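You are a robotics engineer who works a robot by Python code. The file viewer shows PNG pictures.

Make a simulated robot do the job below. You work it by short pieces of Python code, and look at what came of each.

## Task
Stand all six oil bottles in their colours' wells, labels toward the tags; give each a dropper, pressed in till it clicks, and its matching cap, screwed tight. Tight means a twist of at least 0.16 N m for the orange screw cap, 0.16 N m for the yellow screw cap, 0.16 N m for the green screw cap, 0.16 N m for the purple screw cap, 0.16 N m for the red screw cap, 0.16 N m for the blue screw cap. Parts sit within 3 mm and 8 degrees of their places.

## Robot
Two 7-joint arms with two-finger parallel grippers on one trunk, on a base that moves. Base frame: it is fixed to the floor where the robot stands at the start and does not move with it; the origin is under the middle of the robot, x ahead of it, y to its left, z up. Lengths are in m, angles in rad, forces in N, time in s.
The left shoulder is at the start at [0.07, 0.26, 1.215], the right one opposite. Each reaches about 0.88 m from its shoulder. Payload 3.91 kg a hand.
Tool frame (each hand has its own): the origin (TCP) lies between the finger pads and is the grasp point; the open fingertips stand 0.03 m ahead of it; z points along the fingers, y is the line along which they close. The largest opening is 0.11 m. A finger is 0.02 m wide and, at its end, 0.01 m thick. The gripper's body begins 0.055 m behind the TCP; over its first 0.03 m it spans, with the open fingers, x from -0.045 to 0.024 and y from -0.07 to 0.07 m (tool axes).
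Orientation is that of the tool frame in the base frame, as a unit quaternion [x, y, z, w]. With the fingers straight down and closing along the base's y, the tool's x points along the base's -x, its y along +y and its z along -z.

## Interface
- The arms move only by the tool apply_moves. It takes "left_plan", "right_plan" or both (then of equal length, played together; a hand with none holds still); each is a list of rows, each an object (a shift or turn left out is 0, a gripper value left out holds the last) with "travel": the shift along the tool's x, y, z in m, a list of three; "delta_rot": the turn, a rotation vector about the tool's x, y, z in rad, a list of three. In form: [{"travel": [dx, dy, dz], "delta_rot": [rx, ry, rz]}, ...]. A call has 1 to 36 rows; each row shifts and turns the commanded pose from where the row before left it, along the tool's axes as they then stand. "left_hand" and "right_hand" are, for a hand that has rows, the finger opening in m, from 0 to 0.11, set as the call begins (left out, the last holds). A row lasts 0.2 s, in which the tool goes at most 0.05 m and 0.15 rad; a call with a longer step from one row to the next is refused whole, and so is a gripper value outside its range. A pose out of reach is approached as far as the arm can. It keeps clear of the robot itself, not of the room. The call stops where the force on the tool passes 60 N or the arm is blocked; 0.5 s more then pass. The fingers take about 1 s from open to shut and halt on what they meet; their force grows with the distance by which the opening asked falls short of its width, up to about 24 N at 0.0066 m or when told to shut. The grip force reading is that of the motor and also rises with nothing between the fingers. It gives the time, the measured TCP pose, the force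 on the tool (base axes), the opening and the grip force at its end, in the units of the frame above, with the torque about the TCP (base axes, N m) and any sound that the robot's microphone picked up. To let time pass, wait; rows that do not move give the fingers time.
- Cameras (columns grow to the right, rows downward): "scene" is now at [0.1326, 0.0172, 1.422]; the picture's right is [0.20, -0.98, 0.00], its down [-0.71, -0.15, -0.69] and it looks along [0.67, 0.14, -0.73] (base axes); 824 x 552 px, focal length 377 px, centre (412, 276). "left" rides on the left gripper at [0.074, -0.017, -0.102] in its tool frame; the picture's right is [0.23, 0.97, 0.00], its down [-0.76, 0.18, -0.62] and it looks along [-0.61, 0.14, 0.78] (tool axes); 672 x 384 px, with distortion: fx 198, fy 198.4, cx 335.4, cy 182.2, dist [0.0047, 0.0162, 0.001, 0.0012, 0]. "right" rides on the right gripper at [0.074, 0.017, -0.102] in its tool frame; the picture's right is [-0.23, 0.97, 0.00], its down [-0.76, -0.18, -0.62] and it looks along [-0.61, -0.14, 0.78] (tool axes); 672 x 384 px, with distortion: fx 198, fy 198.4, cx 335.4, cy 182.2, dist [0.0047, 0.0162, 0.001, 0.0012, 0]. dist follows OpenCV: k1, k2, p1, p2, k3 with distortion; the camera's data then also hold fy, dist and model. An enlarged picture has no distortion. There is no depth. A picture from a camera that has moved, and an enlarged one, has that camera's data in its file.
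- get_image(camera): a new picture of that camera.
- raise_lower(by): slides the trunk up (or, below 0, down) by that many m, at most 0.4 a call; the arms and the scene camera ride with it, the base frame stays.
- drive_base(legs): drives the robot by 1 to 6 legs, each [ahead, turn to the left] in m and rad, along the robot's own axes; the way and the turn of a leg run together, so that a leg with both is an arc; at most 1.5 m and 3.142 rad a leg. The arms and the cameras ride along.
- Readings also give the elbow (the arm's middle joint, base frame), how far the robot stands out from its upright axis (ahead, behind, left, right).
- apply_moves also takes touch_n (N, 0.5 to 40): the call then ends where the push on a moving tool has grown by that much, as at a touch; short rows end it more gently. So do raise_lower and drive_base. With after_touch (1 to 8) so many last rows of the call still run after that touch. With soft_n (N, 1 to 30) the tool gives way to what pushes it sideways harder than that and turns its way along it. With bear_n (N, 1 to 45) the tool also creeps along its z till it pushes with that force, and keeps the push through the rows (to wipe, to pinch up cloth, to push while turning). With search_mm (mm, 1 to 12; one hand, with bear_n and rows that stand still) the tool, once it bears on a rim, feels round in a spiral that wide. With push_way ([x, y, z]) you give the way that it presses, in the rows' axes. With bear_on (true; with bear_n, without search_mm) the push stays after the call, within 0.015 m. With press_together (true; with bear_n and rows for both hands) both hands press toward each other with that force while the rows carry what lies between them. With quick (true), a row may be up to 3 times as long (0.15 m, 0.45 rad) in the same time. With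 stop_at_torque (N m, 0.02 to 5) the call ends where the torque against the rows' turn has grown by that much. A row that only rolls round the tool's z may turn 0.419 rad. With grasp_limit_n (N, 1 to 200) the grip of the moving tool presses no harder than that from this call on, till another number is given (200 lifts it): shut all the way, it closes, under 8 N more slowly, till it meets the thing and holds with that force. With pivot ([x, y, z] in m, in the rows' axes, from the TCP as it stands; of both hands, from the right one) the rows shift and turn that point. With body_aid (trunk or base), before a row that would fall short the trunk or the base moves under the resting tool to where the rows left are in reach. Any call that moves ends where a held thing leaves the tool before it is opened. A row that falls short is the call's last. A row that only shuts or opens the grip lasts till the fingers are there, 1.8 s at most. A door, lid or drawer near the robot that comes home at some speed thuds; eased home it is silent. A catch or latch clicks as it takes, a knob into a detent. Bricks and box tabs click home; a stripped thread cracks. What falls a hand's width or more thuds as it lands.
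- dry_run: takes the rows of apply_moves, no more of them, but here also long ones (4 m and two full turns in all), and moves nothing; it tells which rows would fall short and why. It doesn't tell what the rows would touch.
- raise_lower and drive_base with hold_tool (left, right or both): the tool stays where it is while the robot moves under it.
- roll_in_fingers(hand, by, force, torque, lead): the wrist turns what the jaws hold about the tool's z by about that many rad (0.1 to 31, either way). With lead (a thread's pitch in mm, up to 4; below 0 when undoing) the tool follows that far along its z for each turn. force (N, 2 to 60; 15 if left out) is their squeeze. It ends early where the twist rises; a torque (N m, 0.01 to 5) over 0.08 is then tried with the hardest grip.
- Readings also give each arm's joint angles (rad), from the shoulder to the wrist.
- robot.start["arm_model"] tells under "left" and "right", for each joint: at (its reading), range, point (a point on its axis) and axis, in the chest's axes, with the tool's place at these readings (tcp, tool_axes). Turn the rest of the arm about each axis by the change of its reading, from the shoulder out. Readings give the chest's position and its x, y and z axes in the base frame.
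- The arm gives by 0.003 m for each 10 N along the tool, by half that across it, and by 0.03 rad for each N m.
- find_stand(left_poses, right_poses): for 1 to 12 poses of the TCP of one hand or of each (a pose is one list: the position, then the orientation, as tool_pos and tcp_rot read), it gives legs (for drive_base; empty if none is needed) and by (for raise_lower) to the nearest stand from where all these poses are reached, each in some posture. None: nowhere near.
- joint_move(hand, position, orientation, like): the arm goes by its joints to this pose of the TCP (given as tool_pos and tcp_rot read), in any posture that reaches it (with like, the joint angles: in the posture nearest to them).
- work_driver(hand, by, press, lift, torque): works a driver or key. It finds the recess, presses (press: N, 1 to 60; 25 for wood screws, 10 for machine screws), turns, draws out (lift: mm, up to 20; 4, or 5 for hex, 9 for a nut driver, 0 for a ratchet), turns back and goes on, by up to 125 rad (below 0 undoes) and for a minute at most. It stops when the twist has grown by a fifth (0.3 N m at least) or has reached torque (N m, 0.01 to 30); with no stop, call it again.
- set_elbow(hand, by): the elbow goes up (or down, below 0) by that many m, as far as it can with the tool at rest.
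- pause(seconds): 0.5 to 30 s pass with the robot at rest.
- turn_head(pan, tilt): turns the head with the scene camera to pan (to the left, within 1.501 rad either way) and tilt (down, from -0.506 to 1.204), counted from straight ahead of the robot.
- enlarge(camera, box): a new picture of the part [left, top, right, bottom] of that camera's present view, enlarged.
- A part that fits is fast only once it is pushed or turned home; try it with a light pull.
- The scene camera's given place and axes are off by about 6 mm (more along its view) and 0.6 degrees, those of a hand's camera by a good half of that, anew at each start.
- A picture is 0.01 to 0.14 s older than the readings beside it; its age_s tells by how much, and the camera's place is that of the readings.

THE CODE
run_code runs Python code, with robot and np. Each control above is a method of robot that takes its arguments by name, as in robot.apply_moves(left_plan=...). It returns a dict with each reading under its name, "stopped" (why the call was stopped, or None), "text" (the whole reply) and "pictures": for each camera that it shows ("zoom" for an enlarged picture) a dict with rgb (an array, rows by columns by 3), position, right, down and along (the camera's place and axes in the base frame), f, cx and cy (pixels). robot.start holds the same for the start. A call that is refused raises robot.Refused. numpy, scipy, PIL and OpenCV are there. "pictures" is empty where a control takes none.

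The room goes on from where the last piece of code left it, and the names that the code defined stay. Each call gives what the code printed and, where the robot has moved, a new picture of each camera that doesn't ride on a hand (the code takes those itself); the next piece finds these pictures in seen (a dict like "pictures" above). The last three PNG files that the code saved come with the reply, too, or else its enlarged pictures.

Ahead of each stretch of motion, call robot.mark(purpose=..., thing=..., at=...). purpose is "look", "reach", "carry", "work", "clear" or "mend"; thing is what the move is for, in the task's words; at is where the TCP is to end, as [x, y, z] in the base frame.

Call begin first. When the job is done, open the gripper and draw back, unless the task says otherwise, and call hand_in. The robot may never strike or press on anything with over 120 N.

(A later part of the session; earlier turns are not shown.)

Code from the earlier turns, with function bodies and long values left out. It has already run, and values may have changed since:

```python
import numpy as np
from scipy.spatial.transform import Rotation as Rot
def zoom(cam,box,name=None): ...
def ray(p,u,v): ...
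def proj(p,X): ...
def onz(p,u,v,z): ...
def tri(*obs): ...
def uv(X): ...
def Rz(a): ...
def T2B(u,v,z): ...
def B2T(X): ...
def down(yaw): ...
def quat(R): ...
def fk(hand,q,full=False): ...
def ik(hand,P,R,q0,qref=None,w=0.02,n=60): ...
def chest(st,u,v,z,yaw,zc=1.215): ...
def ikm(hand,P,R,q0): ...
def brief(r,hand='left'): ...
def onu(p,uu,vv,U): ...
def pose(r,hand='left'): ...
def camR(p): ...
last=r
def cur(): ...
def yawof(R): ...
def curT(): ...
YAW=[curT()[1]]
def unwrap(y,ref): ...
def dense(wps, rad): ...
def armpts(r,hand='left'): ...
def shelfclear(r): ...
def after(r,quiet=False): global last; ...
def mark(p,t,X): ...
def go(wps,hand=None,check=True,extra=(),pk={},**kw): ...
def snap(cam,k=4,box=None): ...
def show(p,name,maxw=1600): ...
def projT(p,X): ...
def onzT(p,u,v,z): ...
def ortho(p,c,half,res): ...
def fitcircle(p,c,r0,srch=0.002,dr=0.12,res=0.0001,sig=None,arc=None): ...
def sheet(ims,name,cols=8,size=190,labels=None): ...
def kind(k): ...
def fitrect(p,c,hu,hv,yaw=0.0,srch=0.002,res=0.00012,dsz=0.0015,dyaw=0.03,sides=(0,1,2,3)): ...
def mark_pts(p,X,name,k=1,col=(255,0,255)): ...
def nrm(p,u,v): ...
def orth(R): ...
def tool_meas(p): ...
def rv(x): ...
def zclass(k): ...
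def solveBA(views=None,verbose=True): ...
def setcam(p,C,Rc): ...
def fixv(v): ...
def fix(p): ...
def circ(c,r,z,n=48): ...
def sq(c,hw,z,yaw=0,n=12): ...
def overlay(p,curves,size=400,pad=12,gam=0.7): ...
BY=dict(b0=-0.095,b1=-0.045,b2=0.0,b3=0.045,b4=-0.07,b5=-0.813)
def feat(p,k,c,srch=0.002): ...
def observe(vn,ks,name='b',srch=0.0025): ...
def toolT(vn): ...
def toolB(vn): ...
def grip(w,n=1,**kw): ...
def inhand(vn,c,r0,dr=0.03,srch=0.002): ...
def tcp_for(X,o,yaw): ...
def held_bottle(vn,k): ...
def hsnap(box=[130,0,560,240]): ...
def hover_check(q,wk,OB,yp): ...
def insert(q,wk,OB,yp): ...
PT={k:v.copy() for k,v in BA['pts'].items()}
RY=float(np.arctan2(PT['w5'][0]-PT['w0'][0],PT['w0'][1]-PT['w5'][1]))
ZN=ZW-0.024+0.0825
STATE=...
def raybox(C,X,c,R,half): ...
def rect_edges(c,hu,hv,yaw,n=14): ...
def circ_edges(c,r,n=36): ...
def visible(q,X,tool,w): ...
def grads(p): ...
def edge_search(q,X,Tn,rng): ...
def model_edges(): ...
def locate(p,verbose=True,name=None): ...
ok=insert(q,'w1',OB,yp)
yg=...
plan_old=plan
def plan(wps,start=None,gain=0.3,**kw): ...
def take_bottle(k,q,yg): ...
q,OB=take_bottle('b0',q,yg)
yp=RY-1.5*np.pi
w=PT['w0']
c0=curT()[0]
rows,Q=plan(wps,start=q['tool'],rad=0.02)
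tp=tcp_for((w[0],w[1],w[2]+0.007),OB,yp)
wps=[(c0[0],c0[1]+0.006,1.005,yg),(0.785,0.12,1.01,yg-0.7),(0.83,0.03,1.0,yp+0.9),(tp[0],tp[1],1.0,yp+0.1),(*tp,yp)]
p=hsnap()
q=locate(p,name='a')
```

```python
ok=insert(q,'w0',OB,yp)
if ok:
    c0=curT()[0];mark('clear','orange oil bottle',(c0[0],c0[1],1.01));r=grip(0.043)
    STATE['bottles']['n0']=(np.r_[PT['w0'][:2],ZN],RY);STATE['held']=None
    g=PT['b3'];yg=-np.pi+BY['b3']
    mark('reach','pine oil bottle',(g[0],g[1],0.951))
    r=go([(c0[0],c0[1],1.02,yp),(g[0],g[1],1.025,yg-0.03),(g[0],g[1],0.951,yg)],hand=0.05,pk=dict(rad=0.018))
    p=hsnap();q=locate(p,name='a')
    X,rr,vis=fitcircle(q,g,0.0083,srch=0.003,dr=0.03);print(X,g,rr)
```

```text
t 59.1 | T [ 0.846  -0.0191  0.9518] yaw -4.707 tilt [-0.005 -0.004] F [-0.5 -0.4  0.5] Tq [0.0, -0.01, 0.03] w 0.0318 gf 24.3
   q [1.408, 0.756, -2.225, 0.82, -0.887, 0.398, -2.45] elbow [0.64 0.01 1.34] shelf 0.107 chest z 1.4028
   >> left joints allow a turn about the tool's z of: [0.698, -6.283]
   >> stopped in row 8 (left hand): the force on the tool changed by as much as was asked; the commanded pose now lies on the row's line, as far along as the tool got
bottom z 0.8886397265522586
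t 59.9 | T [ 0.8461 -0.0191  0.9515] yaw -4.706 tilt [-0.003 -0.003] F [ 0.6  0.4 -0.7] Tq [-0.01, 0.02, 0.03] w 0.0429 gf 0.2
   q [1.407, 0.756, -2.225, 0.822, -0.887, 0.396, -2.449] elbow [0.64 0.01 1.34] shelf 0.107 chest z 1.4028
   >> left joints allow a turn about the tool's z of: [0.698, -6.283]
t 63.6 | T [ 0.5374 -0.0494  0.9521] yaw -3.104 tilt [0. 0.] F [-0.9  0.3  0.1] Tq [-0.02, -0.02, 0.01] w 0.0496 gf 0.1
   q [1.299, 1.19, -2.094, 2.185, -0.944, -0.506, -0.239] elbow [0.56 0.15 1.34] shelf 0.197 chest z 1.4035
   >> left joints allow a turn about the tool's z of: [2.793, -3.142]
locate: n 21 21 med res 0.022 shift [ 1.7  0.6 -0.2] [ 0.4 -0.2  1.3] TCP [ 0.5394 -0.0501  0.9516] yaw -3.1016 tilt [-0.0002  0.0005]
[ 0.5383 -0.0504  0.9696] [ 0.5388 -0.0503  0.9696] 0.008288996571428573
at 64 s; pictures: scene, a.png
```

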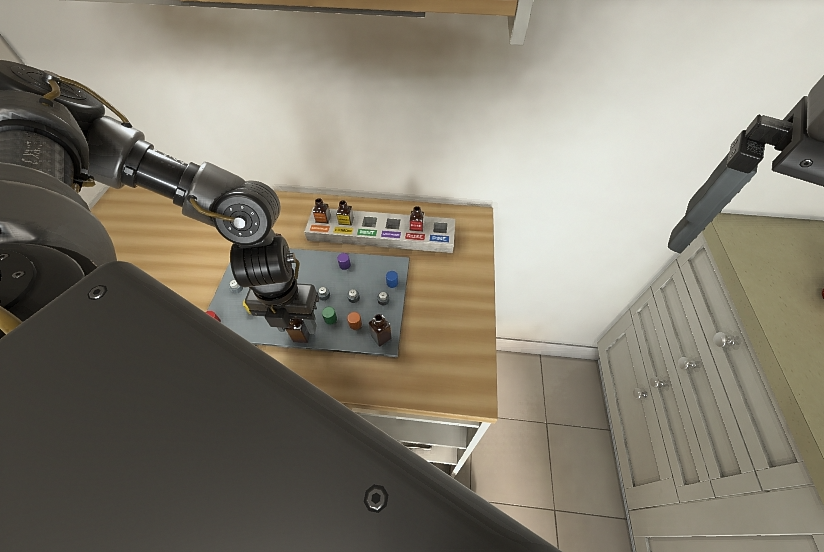

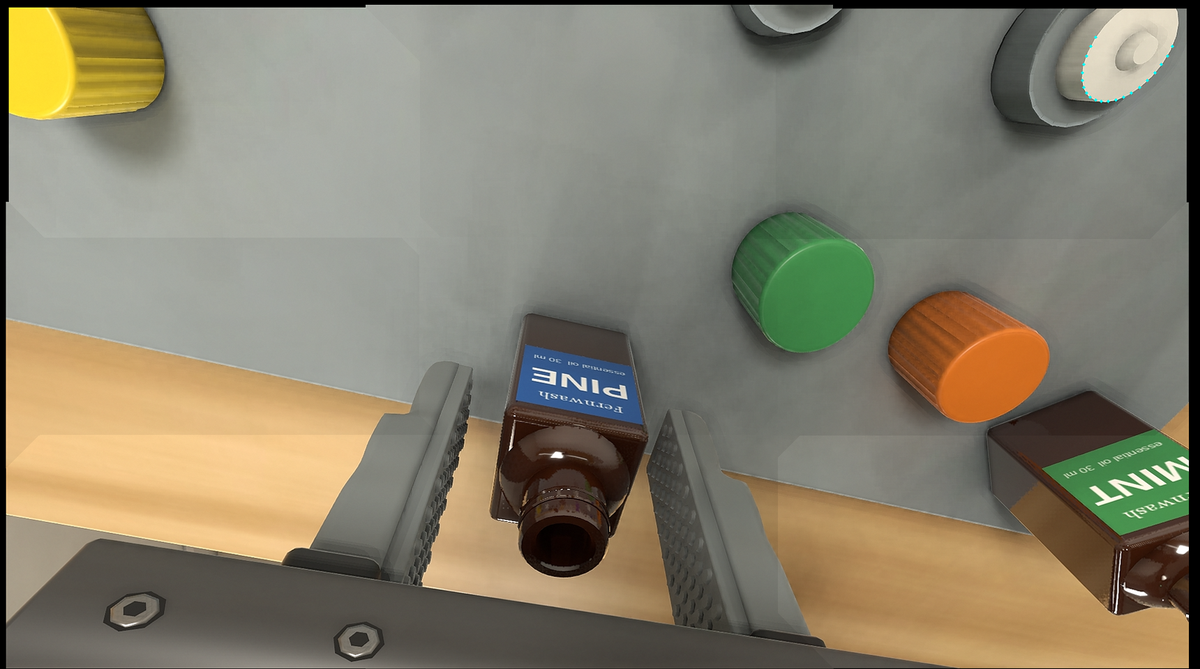

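```python
q,OB=take_bottle('b3',None,yg);OB[1]=-0.0001
yp=RY;w=PT['w5'];tp=tcp_for((w[0],w[1],w[2]+0.007),OB,yp);c0=curT()[0]
wps=[(c0[0],c0[1],1.005,yg+0.1),(0.785,-0.305,1.005,yp-0.2),(tp[0],tp[1],0.997,yp),(*tp,yp)]
mark('carry','pine oil bottle',tcp_for((w[0],w[1],w[2]-0.024),OB,yp))
r=go(wps,pk=dict(start=q['tool'],rad=0.02))
p=hsnap();q=locate(p,name='a');show(hover_check(q,'w5',OB,yp),'b')
```

```text
t 64.1 | T [ 0.5375 -0.0492  0.9519] yaw -3.096 tilt [0.    0.002] F [-0.2  0.2  0.1] Tq [0.0, -0.03, 0.01] w 0.0319 gf 23.4
   q [1.299, 1.19, -2.094, 2.185, -0.944, -0.506, -0.23] elbow [0.56 0.15 1.34] shelf 0.196 chest z 1.4035
   >> left joints allow a turn about the tool's z of: [2.793, -3.142]
locate: n 24 24 med res 0.024 shift [ 0.9  0.5 -0.2] [ 0.3 -0.   0.9] TCP [ 0.5392 -0.0501  0.9518] yaw -3.0925 tilt [0.0001 0.0015]
mouth [ 0.5379 -0.0501  0.9696] 0.008316125714285716 bottom in tool [-0.0013  0.0001  0.0647]
t 70.2 | T [ 0.8431 -0.3125  0.9839] yaw -0.003 tilt [ 0.006 -0.005] F [-0.4 -0.  -0.5] Tq [0.01, -0.02, -0.02] w 0.0319 gf 23.8
   q [1.365, 0.091, -2.244, 0.293, -1.103, 0.569, 2.421] elbow [ 0.61 -0.24  1.3 ] shelf 0.123 chest z 1.4052
   >> left joints allow a turn about the tool's z of: [5.76, -0.524]
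locate: n 334 334 med res 0.045 shift [ 0.2 -0.7 -0.7] [ 0.1  0.5 -1.2] TCP [ 0.8427 -0.3136  0.9829] yaw -0.003 tilt [ 0.0044 -0.003 ]
bottom [ 0.8443 -0.3139  0.9183] well [ 0.8474 -0.3118  0.9124] off mm [-3.1 -2.1  5.8]
at 70 s; pictures: scene, c.png, a.png, b.png
```

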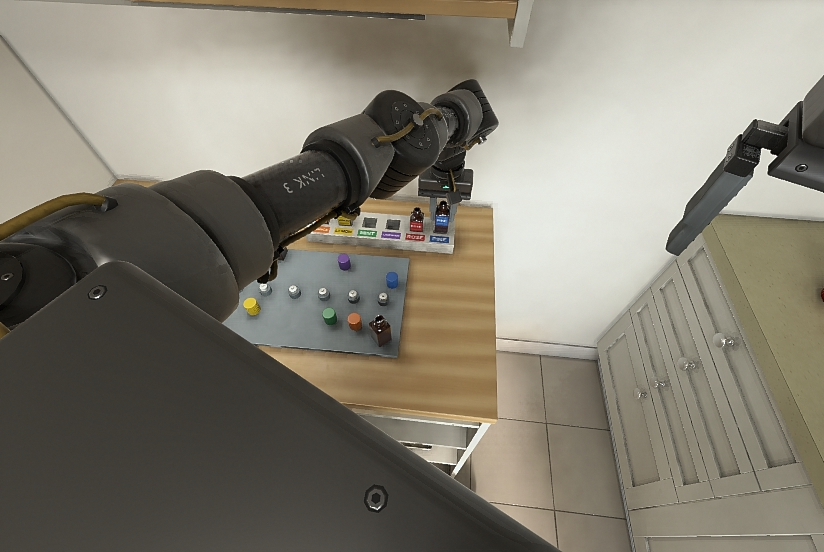

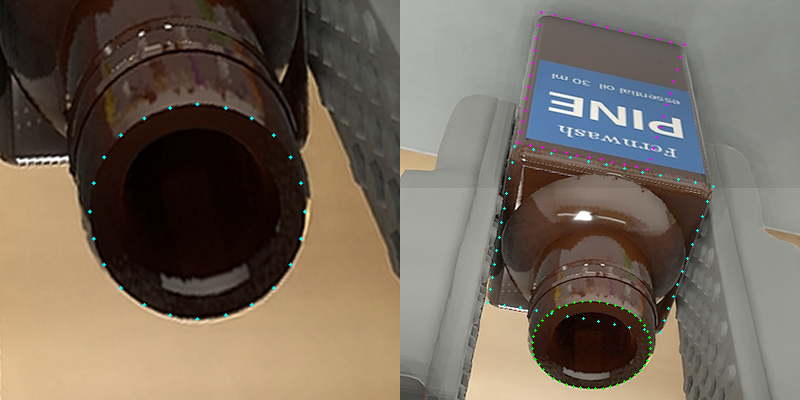

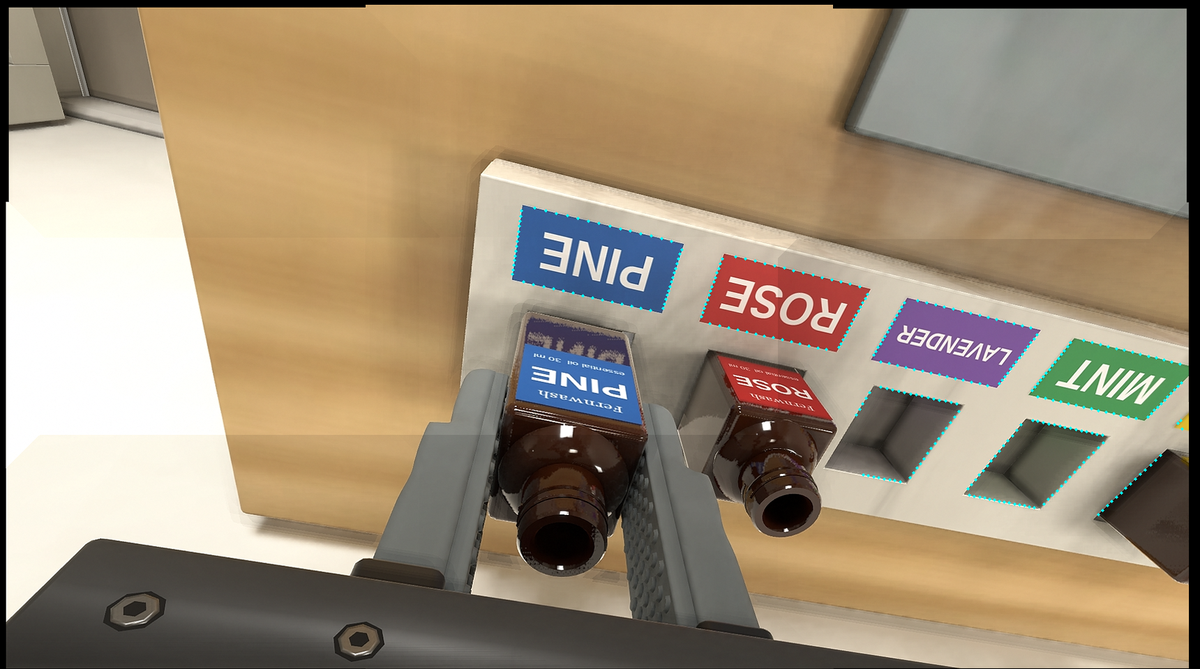

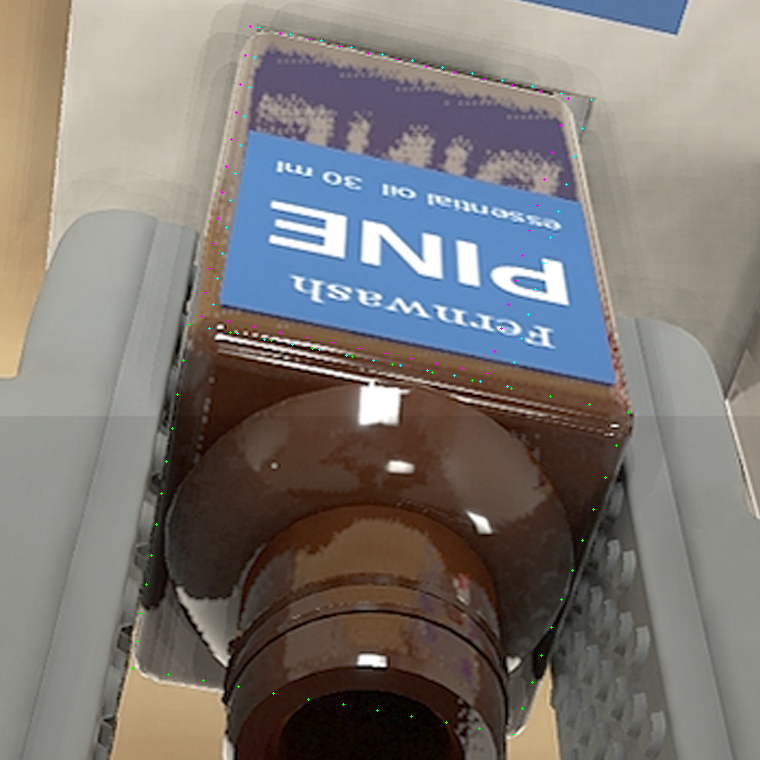

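```python
t1=tcp_for((w[0],w[1],w[2]+0.004),OB,yp)
r=go([(*t1,yp)],pk=dict(start=q['tool'],step=0.0045,ease=False))
p=hsnap();q=locate(p);show(hover_check(q,'w5',OB,yp),'b')
```

```text
t 71.1 | T [ 0.8466 -0.311   0.9812] yaw 0.007 tilt [-0.004 -0.004] F [-0.2  0.6 -0.5] Tq [0.03, 0.03, -0.02] w 0.0319 gf 24.3
   q [1.367, 0.084, -2.374, 0.304, -1.023, 0.681, 2.517] elbow [ 0.61 -0.24  1.31] shelf 0.127 chest z 1.4052
   >> left joints allow a turn about the tool's z of: [5.76, -0.524]
locate: n 328 328 med res 0.045 shift [-0.2 -1.   0. ] [ 0.3  0.5 -0.3] TCP [ 0.8464 -0.3115  0.9813] yaw 0.0063 tilt [-0.0048 -0.0041]
bottom [ 0.8474 -0.3118  0.9166] well [ 0.8474 -0.3118  0.9124] off mm [-0.  -0.1  4.1]
at 71 s; pictures: scene, b.png
```

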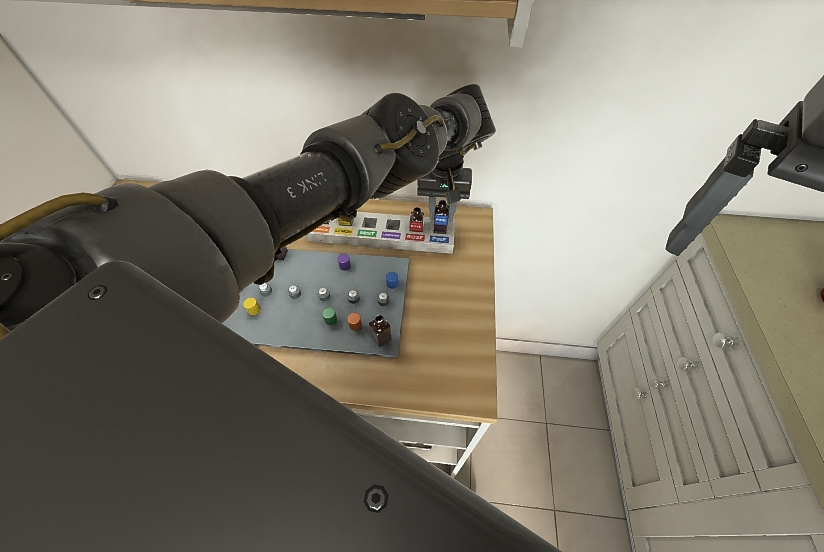

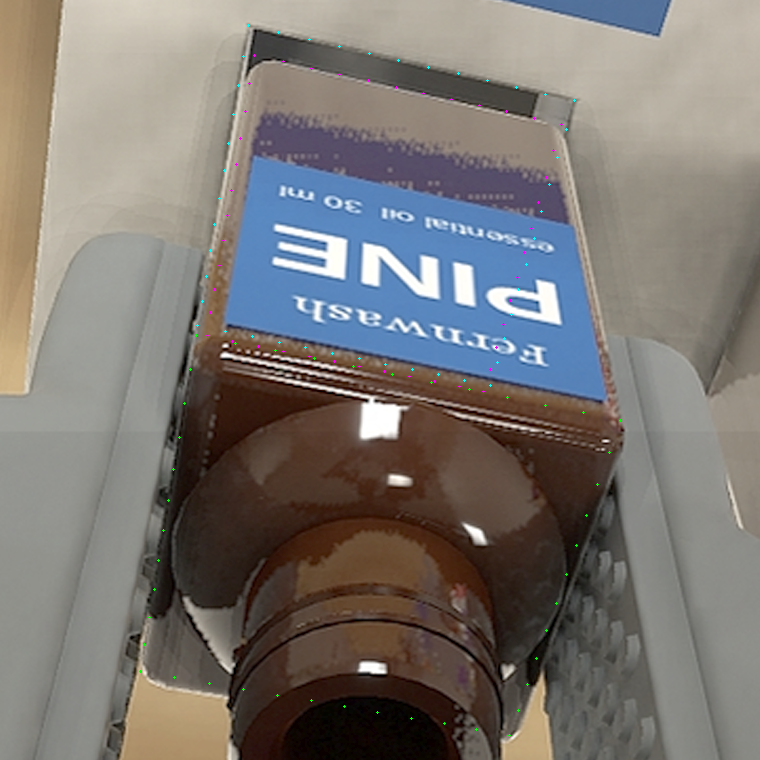

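```python
r=after(robot.raise_lower(by=-0.031,touch_n=4));zb=curT()[0][2]-OB[2];print('bottom z',zb)
if zb<0.8905:
    c0=curT()[0];mark('clear','pine oil bottle',(c0[0],c0[1],1.01));r=grip(0.043)
    STATE['bottles']['n5']=(np.r_[PT['w5'][:2],ZN],RY);STATE['held']=None
    g=PT['b1'];yg=BY['b1']
    mark('reach','lavender oil bottle',(g[0],g[1],0.951))
    r=go([(c0[0],c0[1],1.02,yp),(0.79,-0.2,1.025,yp),(g[0],g[1],1.025,yg),(g[0],g[1],0.951,yg)],hand=0.048,pk=dict(rad=[0.018,0.06,0.018]))
    p=hsnap();q=locate(p,name='a')
    X,rr,vis=fitcircle(q,g,0.0083,srch=0.003,dr=0.03);print(X,g,rr)
```

```text
t 73.7 | T [ 0.8465 -0.3113  0.9524] yaw 0.007 tilt [-0.004 -0.004] F [-0.2  0.2  0.6] Tq [0.03, 0.05, 0.0] w 0.0319 gf 23.5
   q [1.37, 0.082, -2.379, 0.302, -1.026, 0.684, 2.515] elbow [ 0.61 -0.24  1.28] shelf 0.154 chest z 1.3757
   >> stopped: the force on the tool changed by as much as was asked; the commanded pose is now the measured one
bottom z 0.8877025377529082
t 75.0 | T [ 0.8473 -0.3102  0.9517] yaw 0.005 tilt [-0.006 -0.003] F [-0.9  0.1 -0.1] Tq [0.0, -0.01, -0.02] w 0.0425 gf 0.0
   q [1.37, 0.084, -2.377, 0.302, -1.026, 0.684, 2.513] elbow [ 0.61 -0.24  1.28] shelf 0.153 chest z 1.3757
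   >> left joints allow a turn about the tool's z of: [5.76, -0.524]
t 78.6 | T [0.7401 0.0628 0.9503] yaw -0.039 tilt [-0.006 -0.003] F [-0.3 -0.  -0.1] Tq [0.02, 0.0, 0.0] w 0.0476 gf 0.0
   q [1.351, 1.216, -1.874, 1.401, -1.059, 0.012, 2.166] elbow [0.56 0.16 1.33] shelf 0.15 chest z 1.3759
   >> left joints allow a turn about the tool's z of: [5.236, -0.873]
few edges
[0.7406 0.0638 0.9696] [0.7409 0.063  0.9696] 0.008292885714285714
at 79 s; pictures: scene, 245_zoom.png, 246_zoom.png, 247_zoom.png
```

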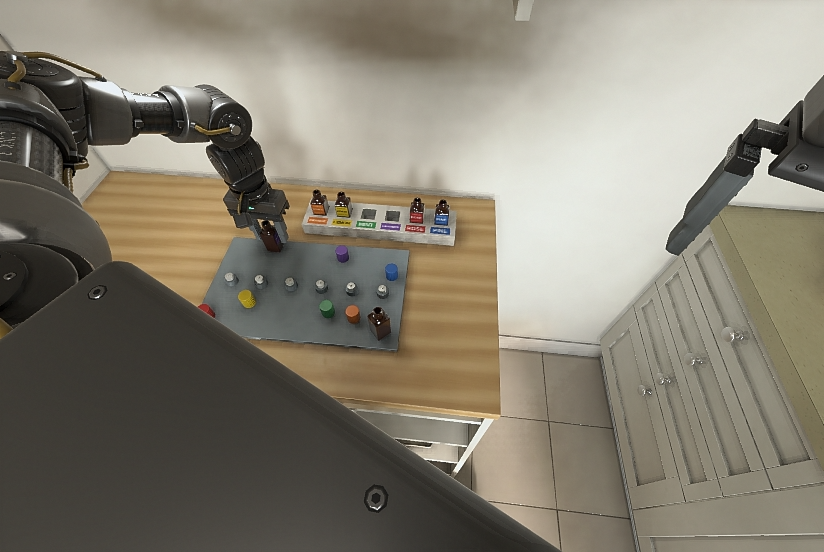

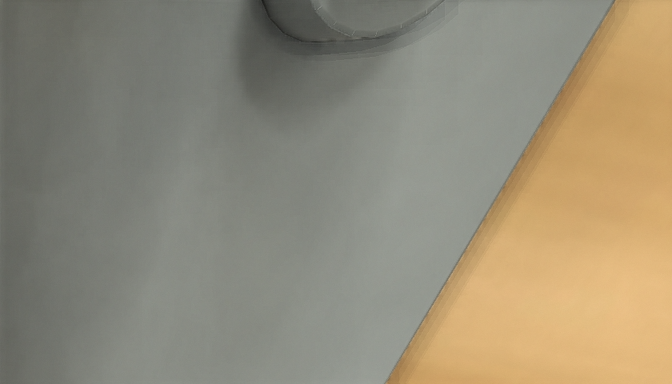

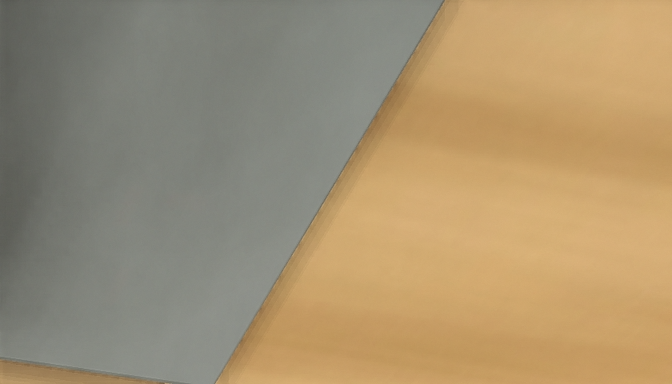

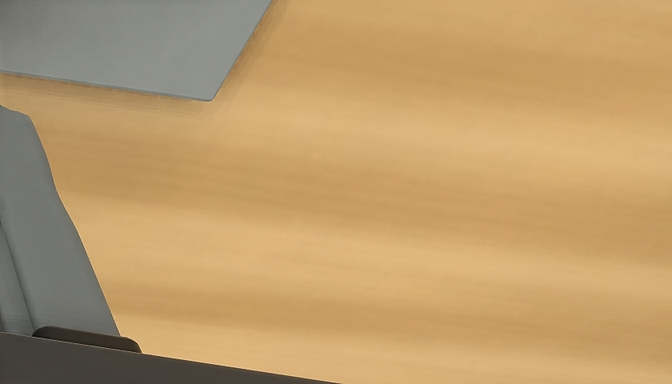

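```python
q,OB=take_bottle('b1',None,yg);OB[1]=-0.0001
yp=RY-np.pi/2;w=PT['w3'];tp=tcp_for((w[0],w[1],w[2]+0.007),OB,yp);c0=curT()[0]
wps=[(c0[0],c0[1],1.003,yg-0.05),(0.77,-0.18,1.003,yp+0.1),(tp[0],tp[1],0.997,yp),(*tp,yp)]
mark('carry','lavender oil bottle',tcp_for((w[0],w[1],w[2]-0.024),OB,yp))
r=go(wps,pk=dict(start=q['tool'],rad=[0.02,0.04,0.02]))
p=hsnap();q=locate(p,name='a');show(hover_check(q,'w3',OB,yp),'b')
```

```text
t 79.4 | T [0.7405 0.0629 0.9501] yaw -0.039 tilt [-0.006 -0.001] F [0.3 1.  0.6] Tq [0.04, 0.0, 0.02] w 0.0316 gf 24.1
   q [1.349, 1.216, -1.874, 1.4, -1.059, 0.012, 2.166] elbow [0.56 0.16 1.33] shelf 0.15 chest z 1.3759
   >> left joints allow a turn about the tool's z of: [5.236, -0.873]
few edges
mouth [0.7402 0.0623 0.9696] 0.008288237714285716 bottom in tool [-0.0002 -0.0001  0.0629]
t 82.6 | T [ 0.8461 -0.1973  0.9834] yaw -1.575 tilt [-0.003 -0.005] F [-0.7  0.1 -0.4] Tq [0.04, -0.04, 0.0] w 0.0316 gf 23.7
   q [1.501, 0.524, -2.039, 0.878, -1.133, 0.269, 0.859] elbow [ 0.65 -0.09  1.34] shelf 0.093 chest z 1.3723
   >> left joints allow a turn about the tool's z of: [4.189, -2.443]
locate: n 148 141 med res 0.067 shift [ 0.2 -0.1  0.3] [-0.3 -0.4 -0.2] TCP [ 0.8468 -0.1971  0.9834] yaw -1.5744 tilt [-0.003  -0.0049]
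bottom [ 0.8465 -0.1976  0.9205] well [ 0.8469 -0.1958  0.9124] off mm [-0.3 -1.8  8. ]
at 83 s; pictures: scene, c.png, a.png, b.png
```

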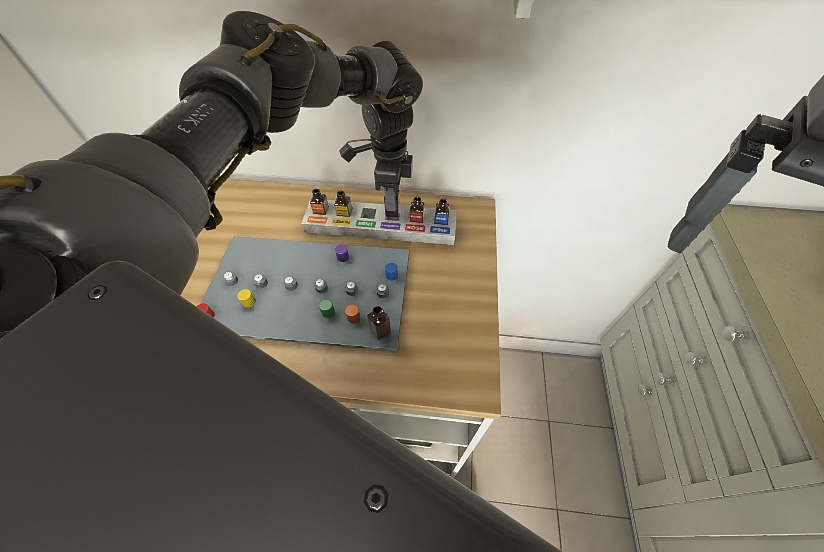

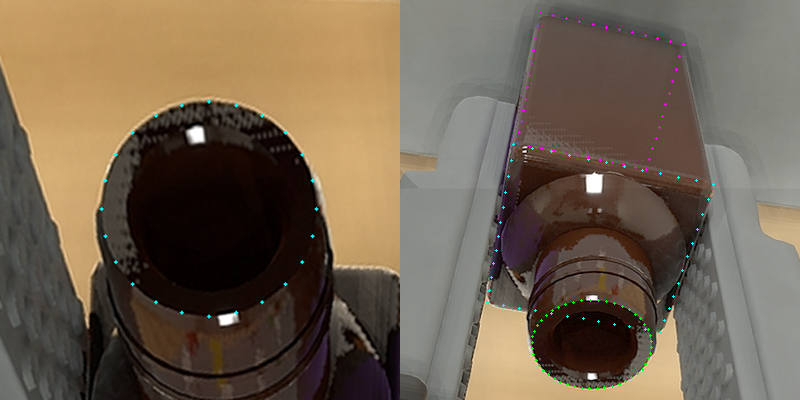

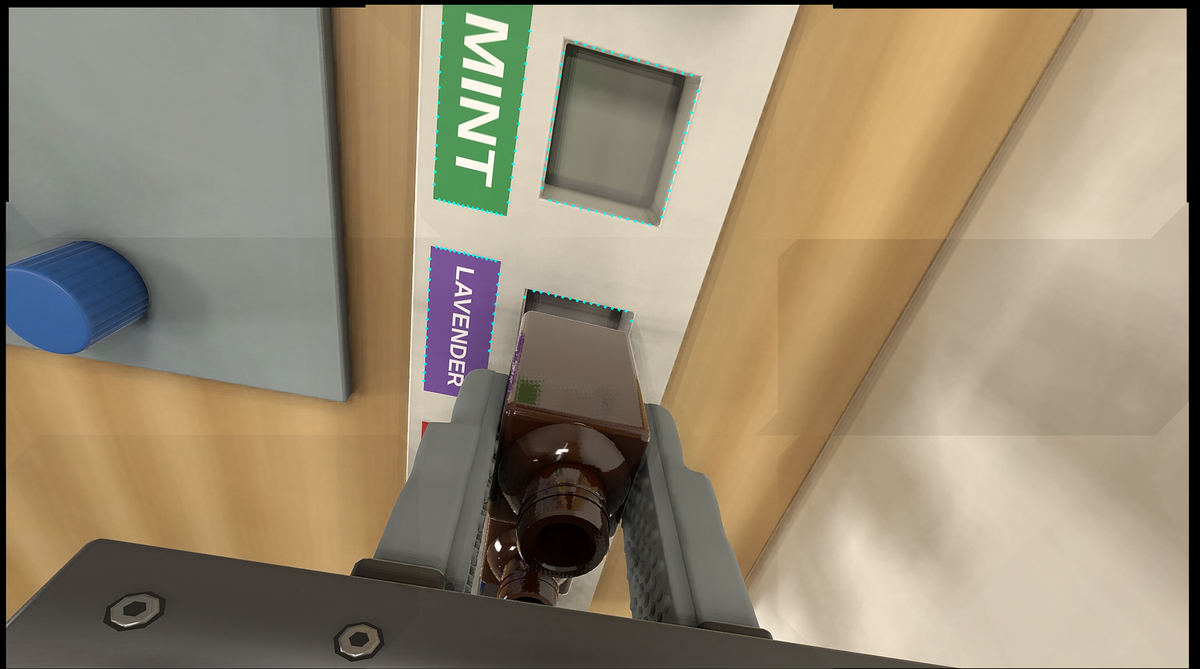

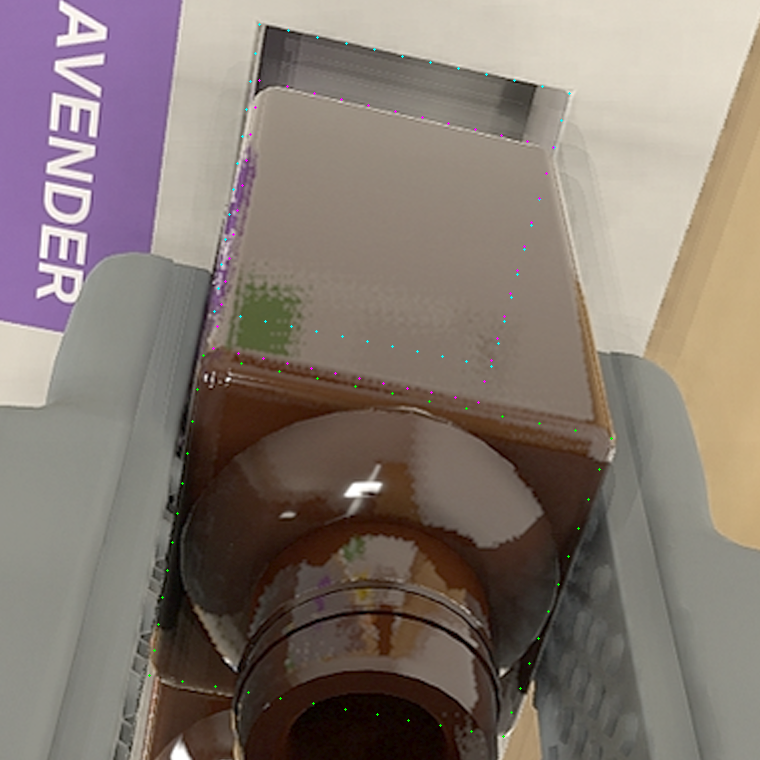

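```python
ok=insert(q,'w3',OB,yp)
if ok:
    c0=curT()[0];mark('clear','lavender oil bottle',(c0[0],c0[1],1.01));r=grip(0.043)
    STATE['bottles']['n3']=(np.r_[PT['w3'][:2],ZN],RY);STATE['held']=None
    g=PT['b5'];yg=BY['b5']-np.pi/2
    mark('reach','mint oil bottle',(g[0],g[1],0.951))
    r=go([(c0[0],c0[1],1.02,yp),(g[0],g[1],1.022,yg),(g[0],g[1],0.951,yg)],hand=0.05,pk=dict(rad=0.018))
    p=hsnap();q=locate(p,name='a');show(p,'a',1200)
    X,rr,vis=fitcircle(q,g,0.0083,srch=0.003,dr=0.03);print(X,g,rr)
```

```text
t 85.0 | T [ 0.8468 -0.1946  0.9515] yaw -1.567 tilt [-0.003 -0.003] F [-0.6 -0.2 -0.8] Tq [0.01, 0.01, -0.02] w 0.0316 gf 23.9
   q [1.435, 0.492, -2.046, 0.792, -1.086, 0.281, 0.84] elbow [ 0.65 -0.1   1.31] shelf 0.117 chest z 1.3722
   >> left joints allow a turn about the tool's z of: [4.189, -2.618]
   >> stopped in row 8 (left hand): the force on the tool changed by as much as was asked; the commanded pose now lies on the row's line, as far along as the tool got
bottom z 0.8885530510670053
t 85.8 | T [ 0.8465 -0.195   0.9508] yaw -1.567 tilt [-0.003 -0.003] F [ 0.4 -0.8  0. ] Tq [-0.01, -0.01, 0.0] w 0.0426 gf 0.1
   q [1.435, 0.496, -2.044, 0.799, -1.086, 0.278, 0.841] elbow [ 0.65 -0.1   1.31] shelf 0.117 chest z 1.3722
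   >> left joints allow a turn about the tool's z of: [4.189, -2.618]
t 88.7 | T [ 0.5536 -0.2131  0.9505] yaw -2.38 tilt [0.002 0.001] F [-0.3  0.2 -0.4] Tq [-0.01, -0.02, -0.01] w 0.0498 gf 0.1
   q [1.407, 0.705, -2.007, 2.145, -1.168, -0.394, 1.014] elbow [ 0.64 -0.02  1.31] shelf 0.136 chest z 1.3714
   >> left joints allow a turn about the tool's z of: [4.014, -1.92]
locate: n 36 36 med res 0.021 shift [ 0.6  0.8 -0. ] [ 0.2 -0.1  0.4] TCP [ 0.5544 -0.2135  0.9508] yaw -2.3792 tilt [0.0028 0.0001]
[ 0.5541 -0.2128  0.9696] [ 0.5543 -0.2126  0.9696] 0.008259306285714287
at 89 s; pictures: scene, a.png
```

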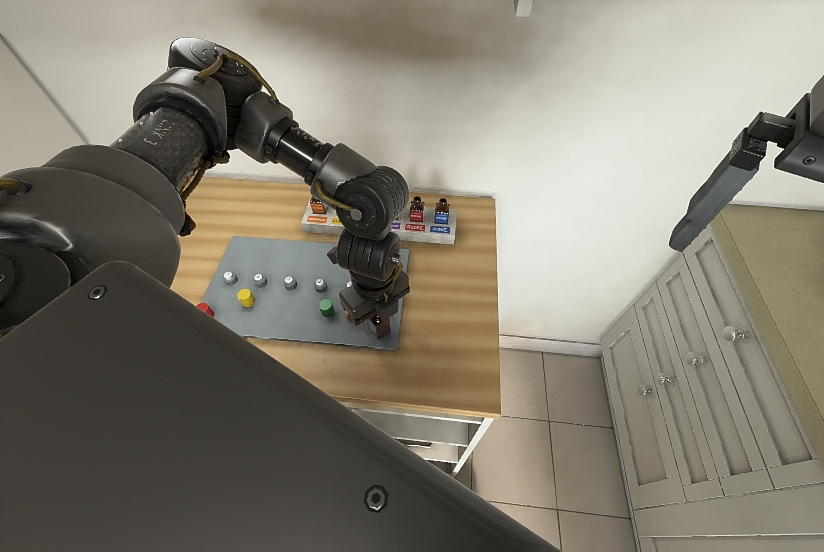

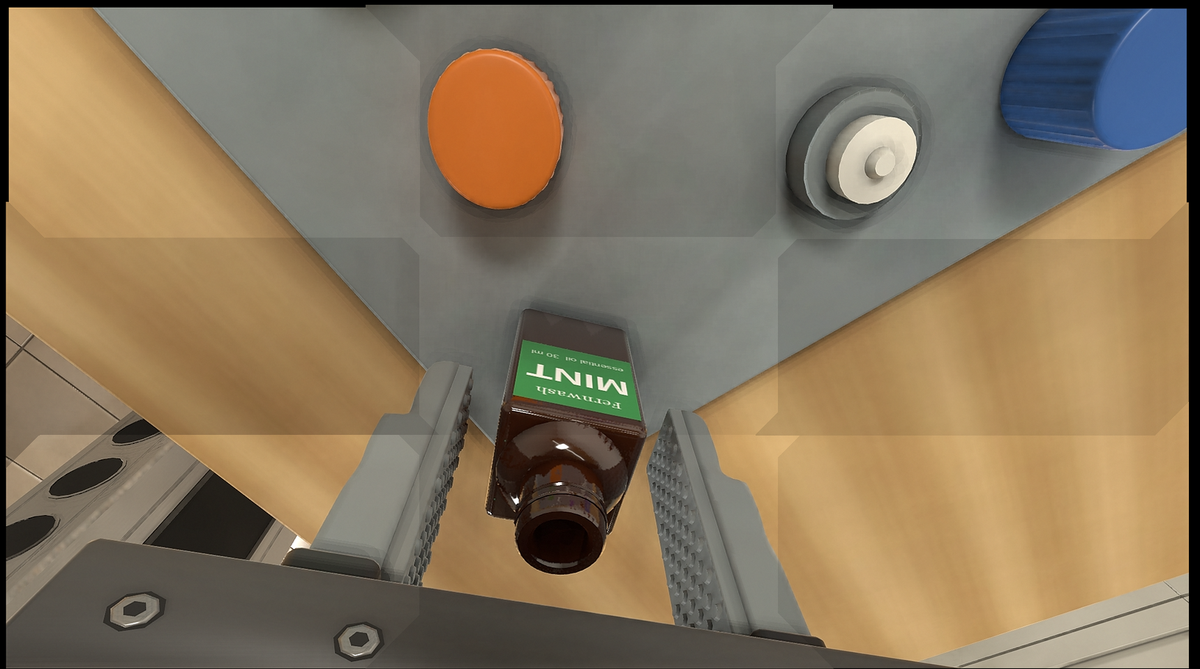

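```python
q,OB=take_bottle('b5',None,yg);OB[1]=-0.0001
yp=RY;w=PT['w2'];tp=tcp_for((w[0],w[1],w[2]+0.007),OB,yp);c0=curT()[0]
wps=[(c0[0],c0[1],1.003,yg+0.1),(0.78,tp[1]-0.002,1.003,yp-0.1),(tp[0],tp[1],0.999,yp),(*tp,yp)]
mark('carry','mint oil bottle',tcp_for((w[0],w[1],w[2]-0.024),OB,yp))
r=go(wps,pk=dict(start=q['tool'],rad=[0.02,0.03,0.02]))
p=hsnap();q=locate(p,name='a');show(hover_check(q,'w2',OB,yp),'b')
```

```text
t 89.4 | T [ 0.554  -0.2123  0.9528] yaw -2.38 tilt [0.002 0.001] F [-0.5  0.5 -0.2] Tq [-0.02, -0.01, 0.02] w 0.0317 gf 23.7
   q [1.41, 0.705, -2.007, 2.149, -1.169, -0.394, 1.018] elbow [ 0.64 -0.02  1.31] shelf 0.135 chest z 1.3713
   >> left joints allow a turn about the tool's z of: [4.014, -1.92]
locate: n 36 36 med res 0.021 shift [ 0.  -0.2 -0.1] [-0.1  0.1 -0.1] TCP [ 0.5543 -0.2134  0.9523] yaw -2.3794 tilt [ 0.0026 -0.0009]
mouth [ 0.5542 -0.2136  0.9696] 0.008306545142857145 bottom in tool [-0.0003 -0.0001  0.0652]
t 93.9 | T [ 0.845  -0.1388  0.9833] yaw -0.001 tilt [ 0.006 -0.005] F [ 0.8 -0.7 -0.6] Tq [-0.01, 0.02, 0.02] w 0.0317 gf 23.8
   q [1.45, 0.672, -1.88, 0.935, -1.196, 0.145, 2.314] elbow [ 0.65 -0.03  1.33] shelf 0.097 chest z 1.3752
   >> left joints allow a turn about the tool's z of: [5.585, -0.873]
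locate: n 280 280 med res 0.043 shift [-0.1 -0.4 -0.4] [-0.9  0.1 -0.5] TCP [ 0.8446 -0.1392  0.9828] yaw 0.0001 tilt [ 0.0059 -0.0043]
bottom [ 0.8453 -0.1395  0.9177] well [ 0.8466 -0.1378  0.9124] off mm [-1.3 -1.7  5.2]
at 94 s; pictures: scene, c.png, a.png, b.png
```

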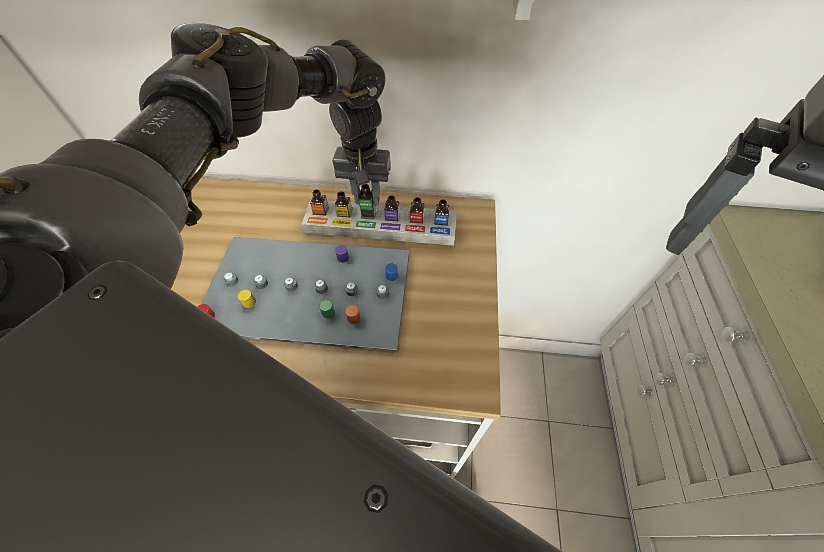

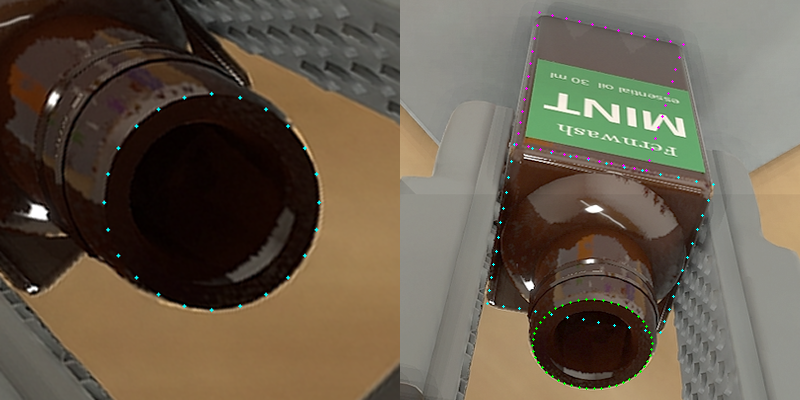

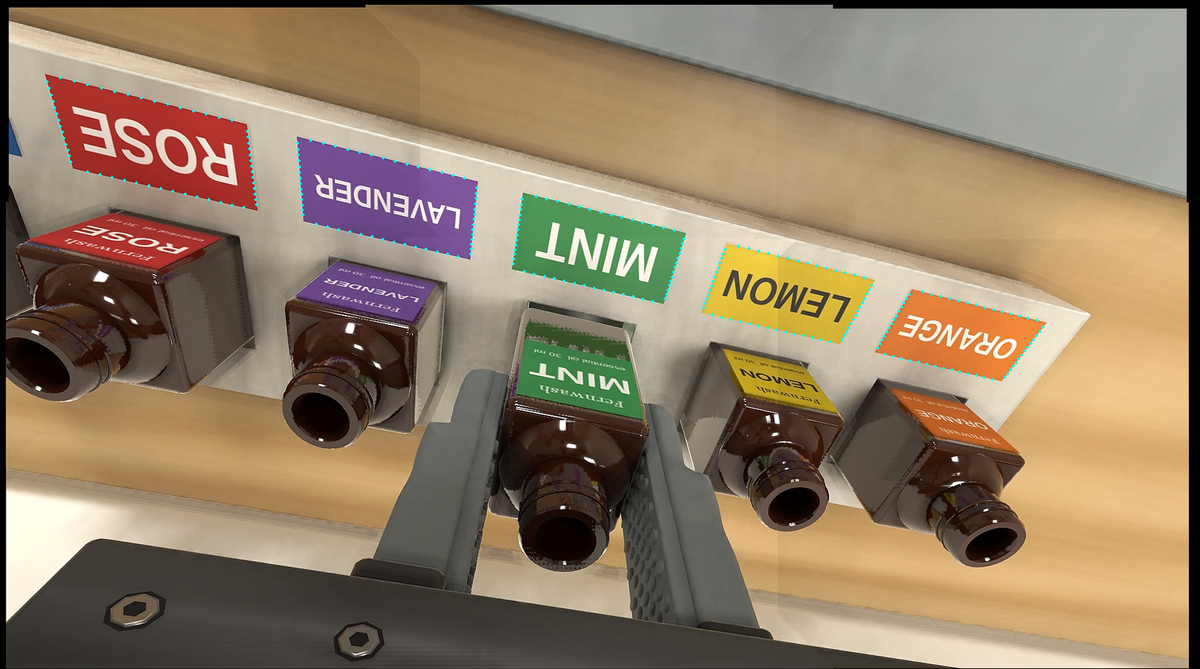

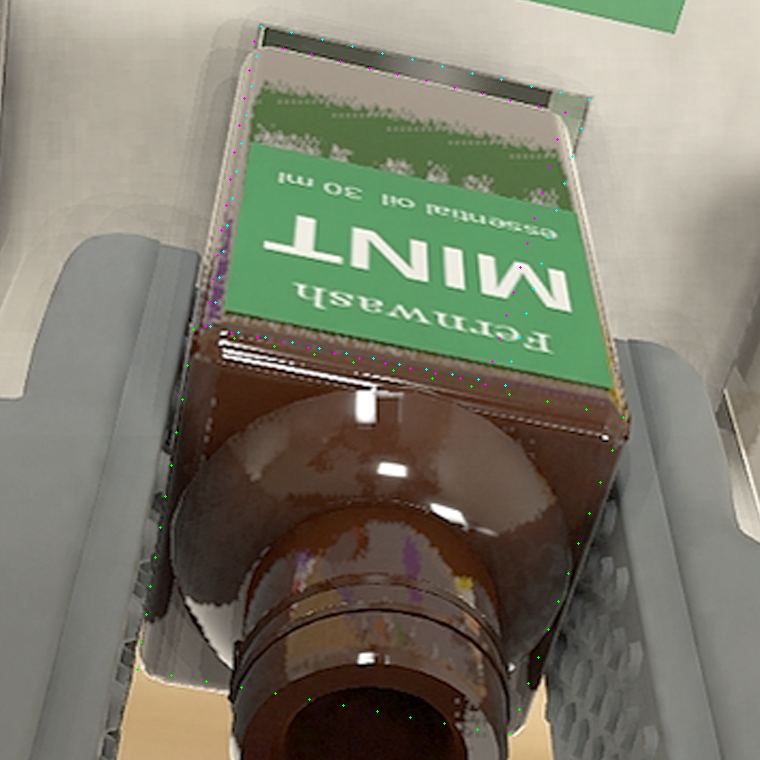

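```python
ok=insert(q,'w2',OB,yp)
YD=-0.55
if ok:
    c0=curT()[0];mark('clear','mint oil bottle',(c0[0],c0[1],1.01));r=grip(0.042)
    STATE['bottles']['n2']=(np.r_[PT['w2'][:2],ZN],RY);STATE['held']=None
    g=PT['d0'];mark('reach','dropper',(g[0],g[1],0.9335))
    r=go([(c0[0],c0[1],1.018,yp),(0.78,-0.07,1.015,yp-0.1),(g[0],g[1],0.975,YD),(g[0],g[1],0.945,YD)],pk=dict(rad=[0.016,0.05,0.02]))
    p=hsnap();q=locate(p,name='a')
```

```text
t 96.3 | T [ 0.8464 -0.1384  0.9526] yaw 0.009 tilt [-0.002 -0.002] F [-0.1 -0.3  0. ] Tq [0.03, 0.04, -0.03] w 0.0317 gf 23.4
   q [1.389, 0.621, -1.89, 0.817, -1.154, 0.176, 2.272] elbow [ 0.65 -0.05  1.31] shelf 0.119 chest z 1.3752
   >> left joints allow a turn about the tool's z of: [5.585, -1.047]
   >> stopped in row 8 (left hand): the force on the tool changed by as much as was asked; the commanded pose now lies on the row's line, as far along as the tool got
bottom z 0.8873985017208166
t 97.0 | T [ 0.8465 -0.1384  0.9523] yaw 0.009 tilt [-0.002 -0.002] F [ 0.8 -0.4 -0.1] Tq [0.01, 0.02, -0.01] w 0.0416 gf 0.1
   q [1.388, 0.621, -1.89, 0.815, -1.154, 0.176, 2.271] elbow [ 0.64 -0.05  1.31] shelf 0.119 chest z 1.3752
   >> left joints allow a turn about the tool's z of: [5.585, -1.047]
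t 100.1 | T [0.6373 0.1289 0.9437] yaw -0.549 tilt [ 0.001 -0.003] F [0.4 0.  0.5] Tq [0.02, 0.0, 0.01] w 0.0416 gf 0.0
   q [1.285, 1.508, -1.913, 1.707, -0.948, -0.098, 1.627] elbow [0.48 0.23 1.35] shelf 0.207 chest z 1.3729
   >> left joints allow a turn about the tool's z of: [4.538, -1.222]
locate: n 54 53 med res 0.042 shift [ 1.4 -0.1  0.1] [ 0.5 -0.2 -0.2] TCP [0.6386 0.1294 0.9442] yaw -0.5497 tilt [0.0015 0.0006]
at 100 s; pictures: scene, a.png
```

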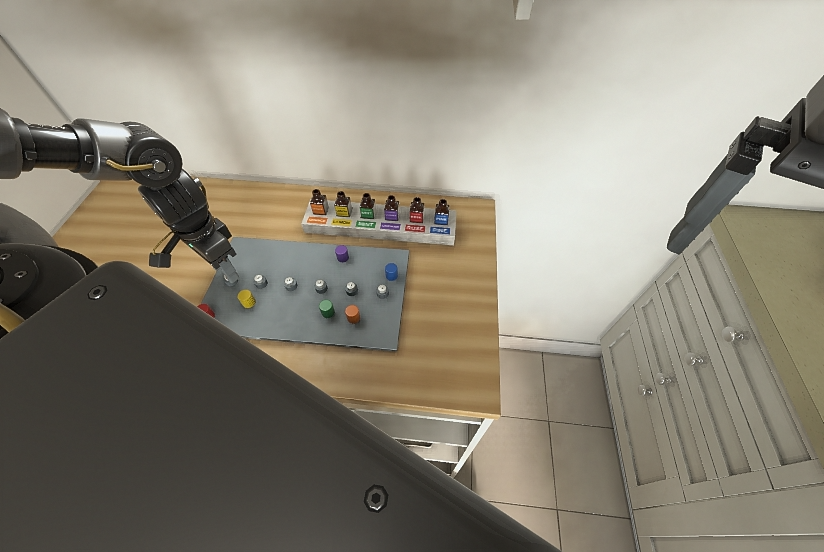

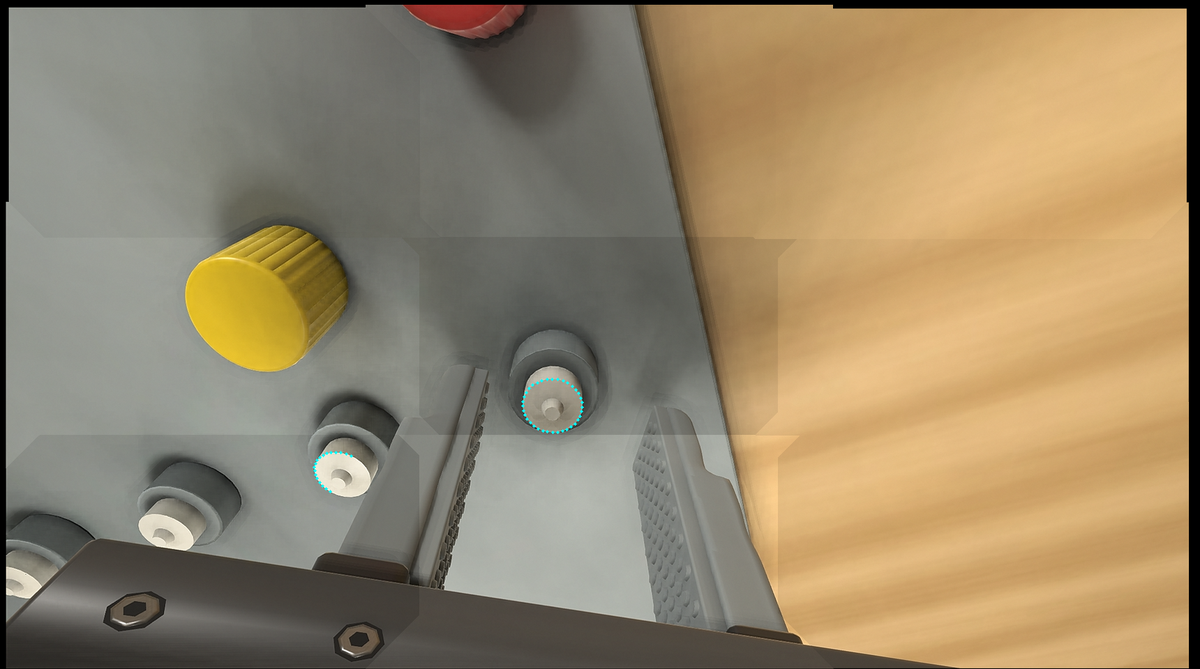

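```python
ims=[]
for vn,k in (('L4','d4'),('L5','d4'),('L5','d5'),('L7','d0'),('L7','d2')):
    c=PT[k];ims.append(overlay(fixv(vn),[circ(c,0.00797,c[2]),circ(c,0.00797,c[2]-0.008),circ(c,0.013,c[2]-0.008),circ(c,0.013,c[2]-0.022)],size=500))
c=PT['d0'];ims.append(overlay(q,[circ(c,0.00797,c[2]),circ(c,0.00797,c[2]-0.008),circ(c,0.013,c[2]-0.008),circ(c,0.013,c[2]-0.022)],size=500))
sheet(ims,'a',3,500)
za=zoom('left',[275,120,387,184]);za=setcam(za,q['position'],camR(q));P,R=q['tool']
wd=last['left_gripper_width'];FC=np.array([[x,s*(wd/2+0.0004),0.0299] for s in (-1,1) for x in (0.0097,-0.0097)])
mark_pts(za,P+FC@R.T,'b',2)
print(PT['d0'])
```

```text
[0.6358 0.1265 0.9096]
at 100 s; pictures: a.png, b.png
```

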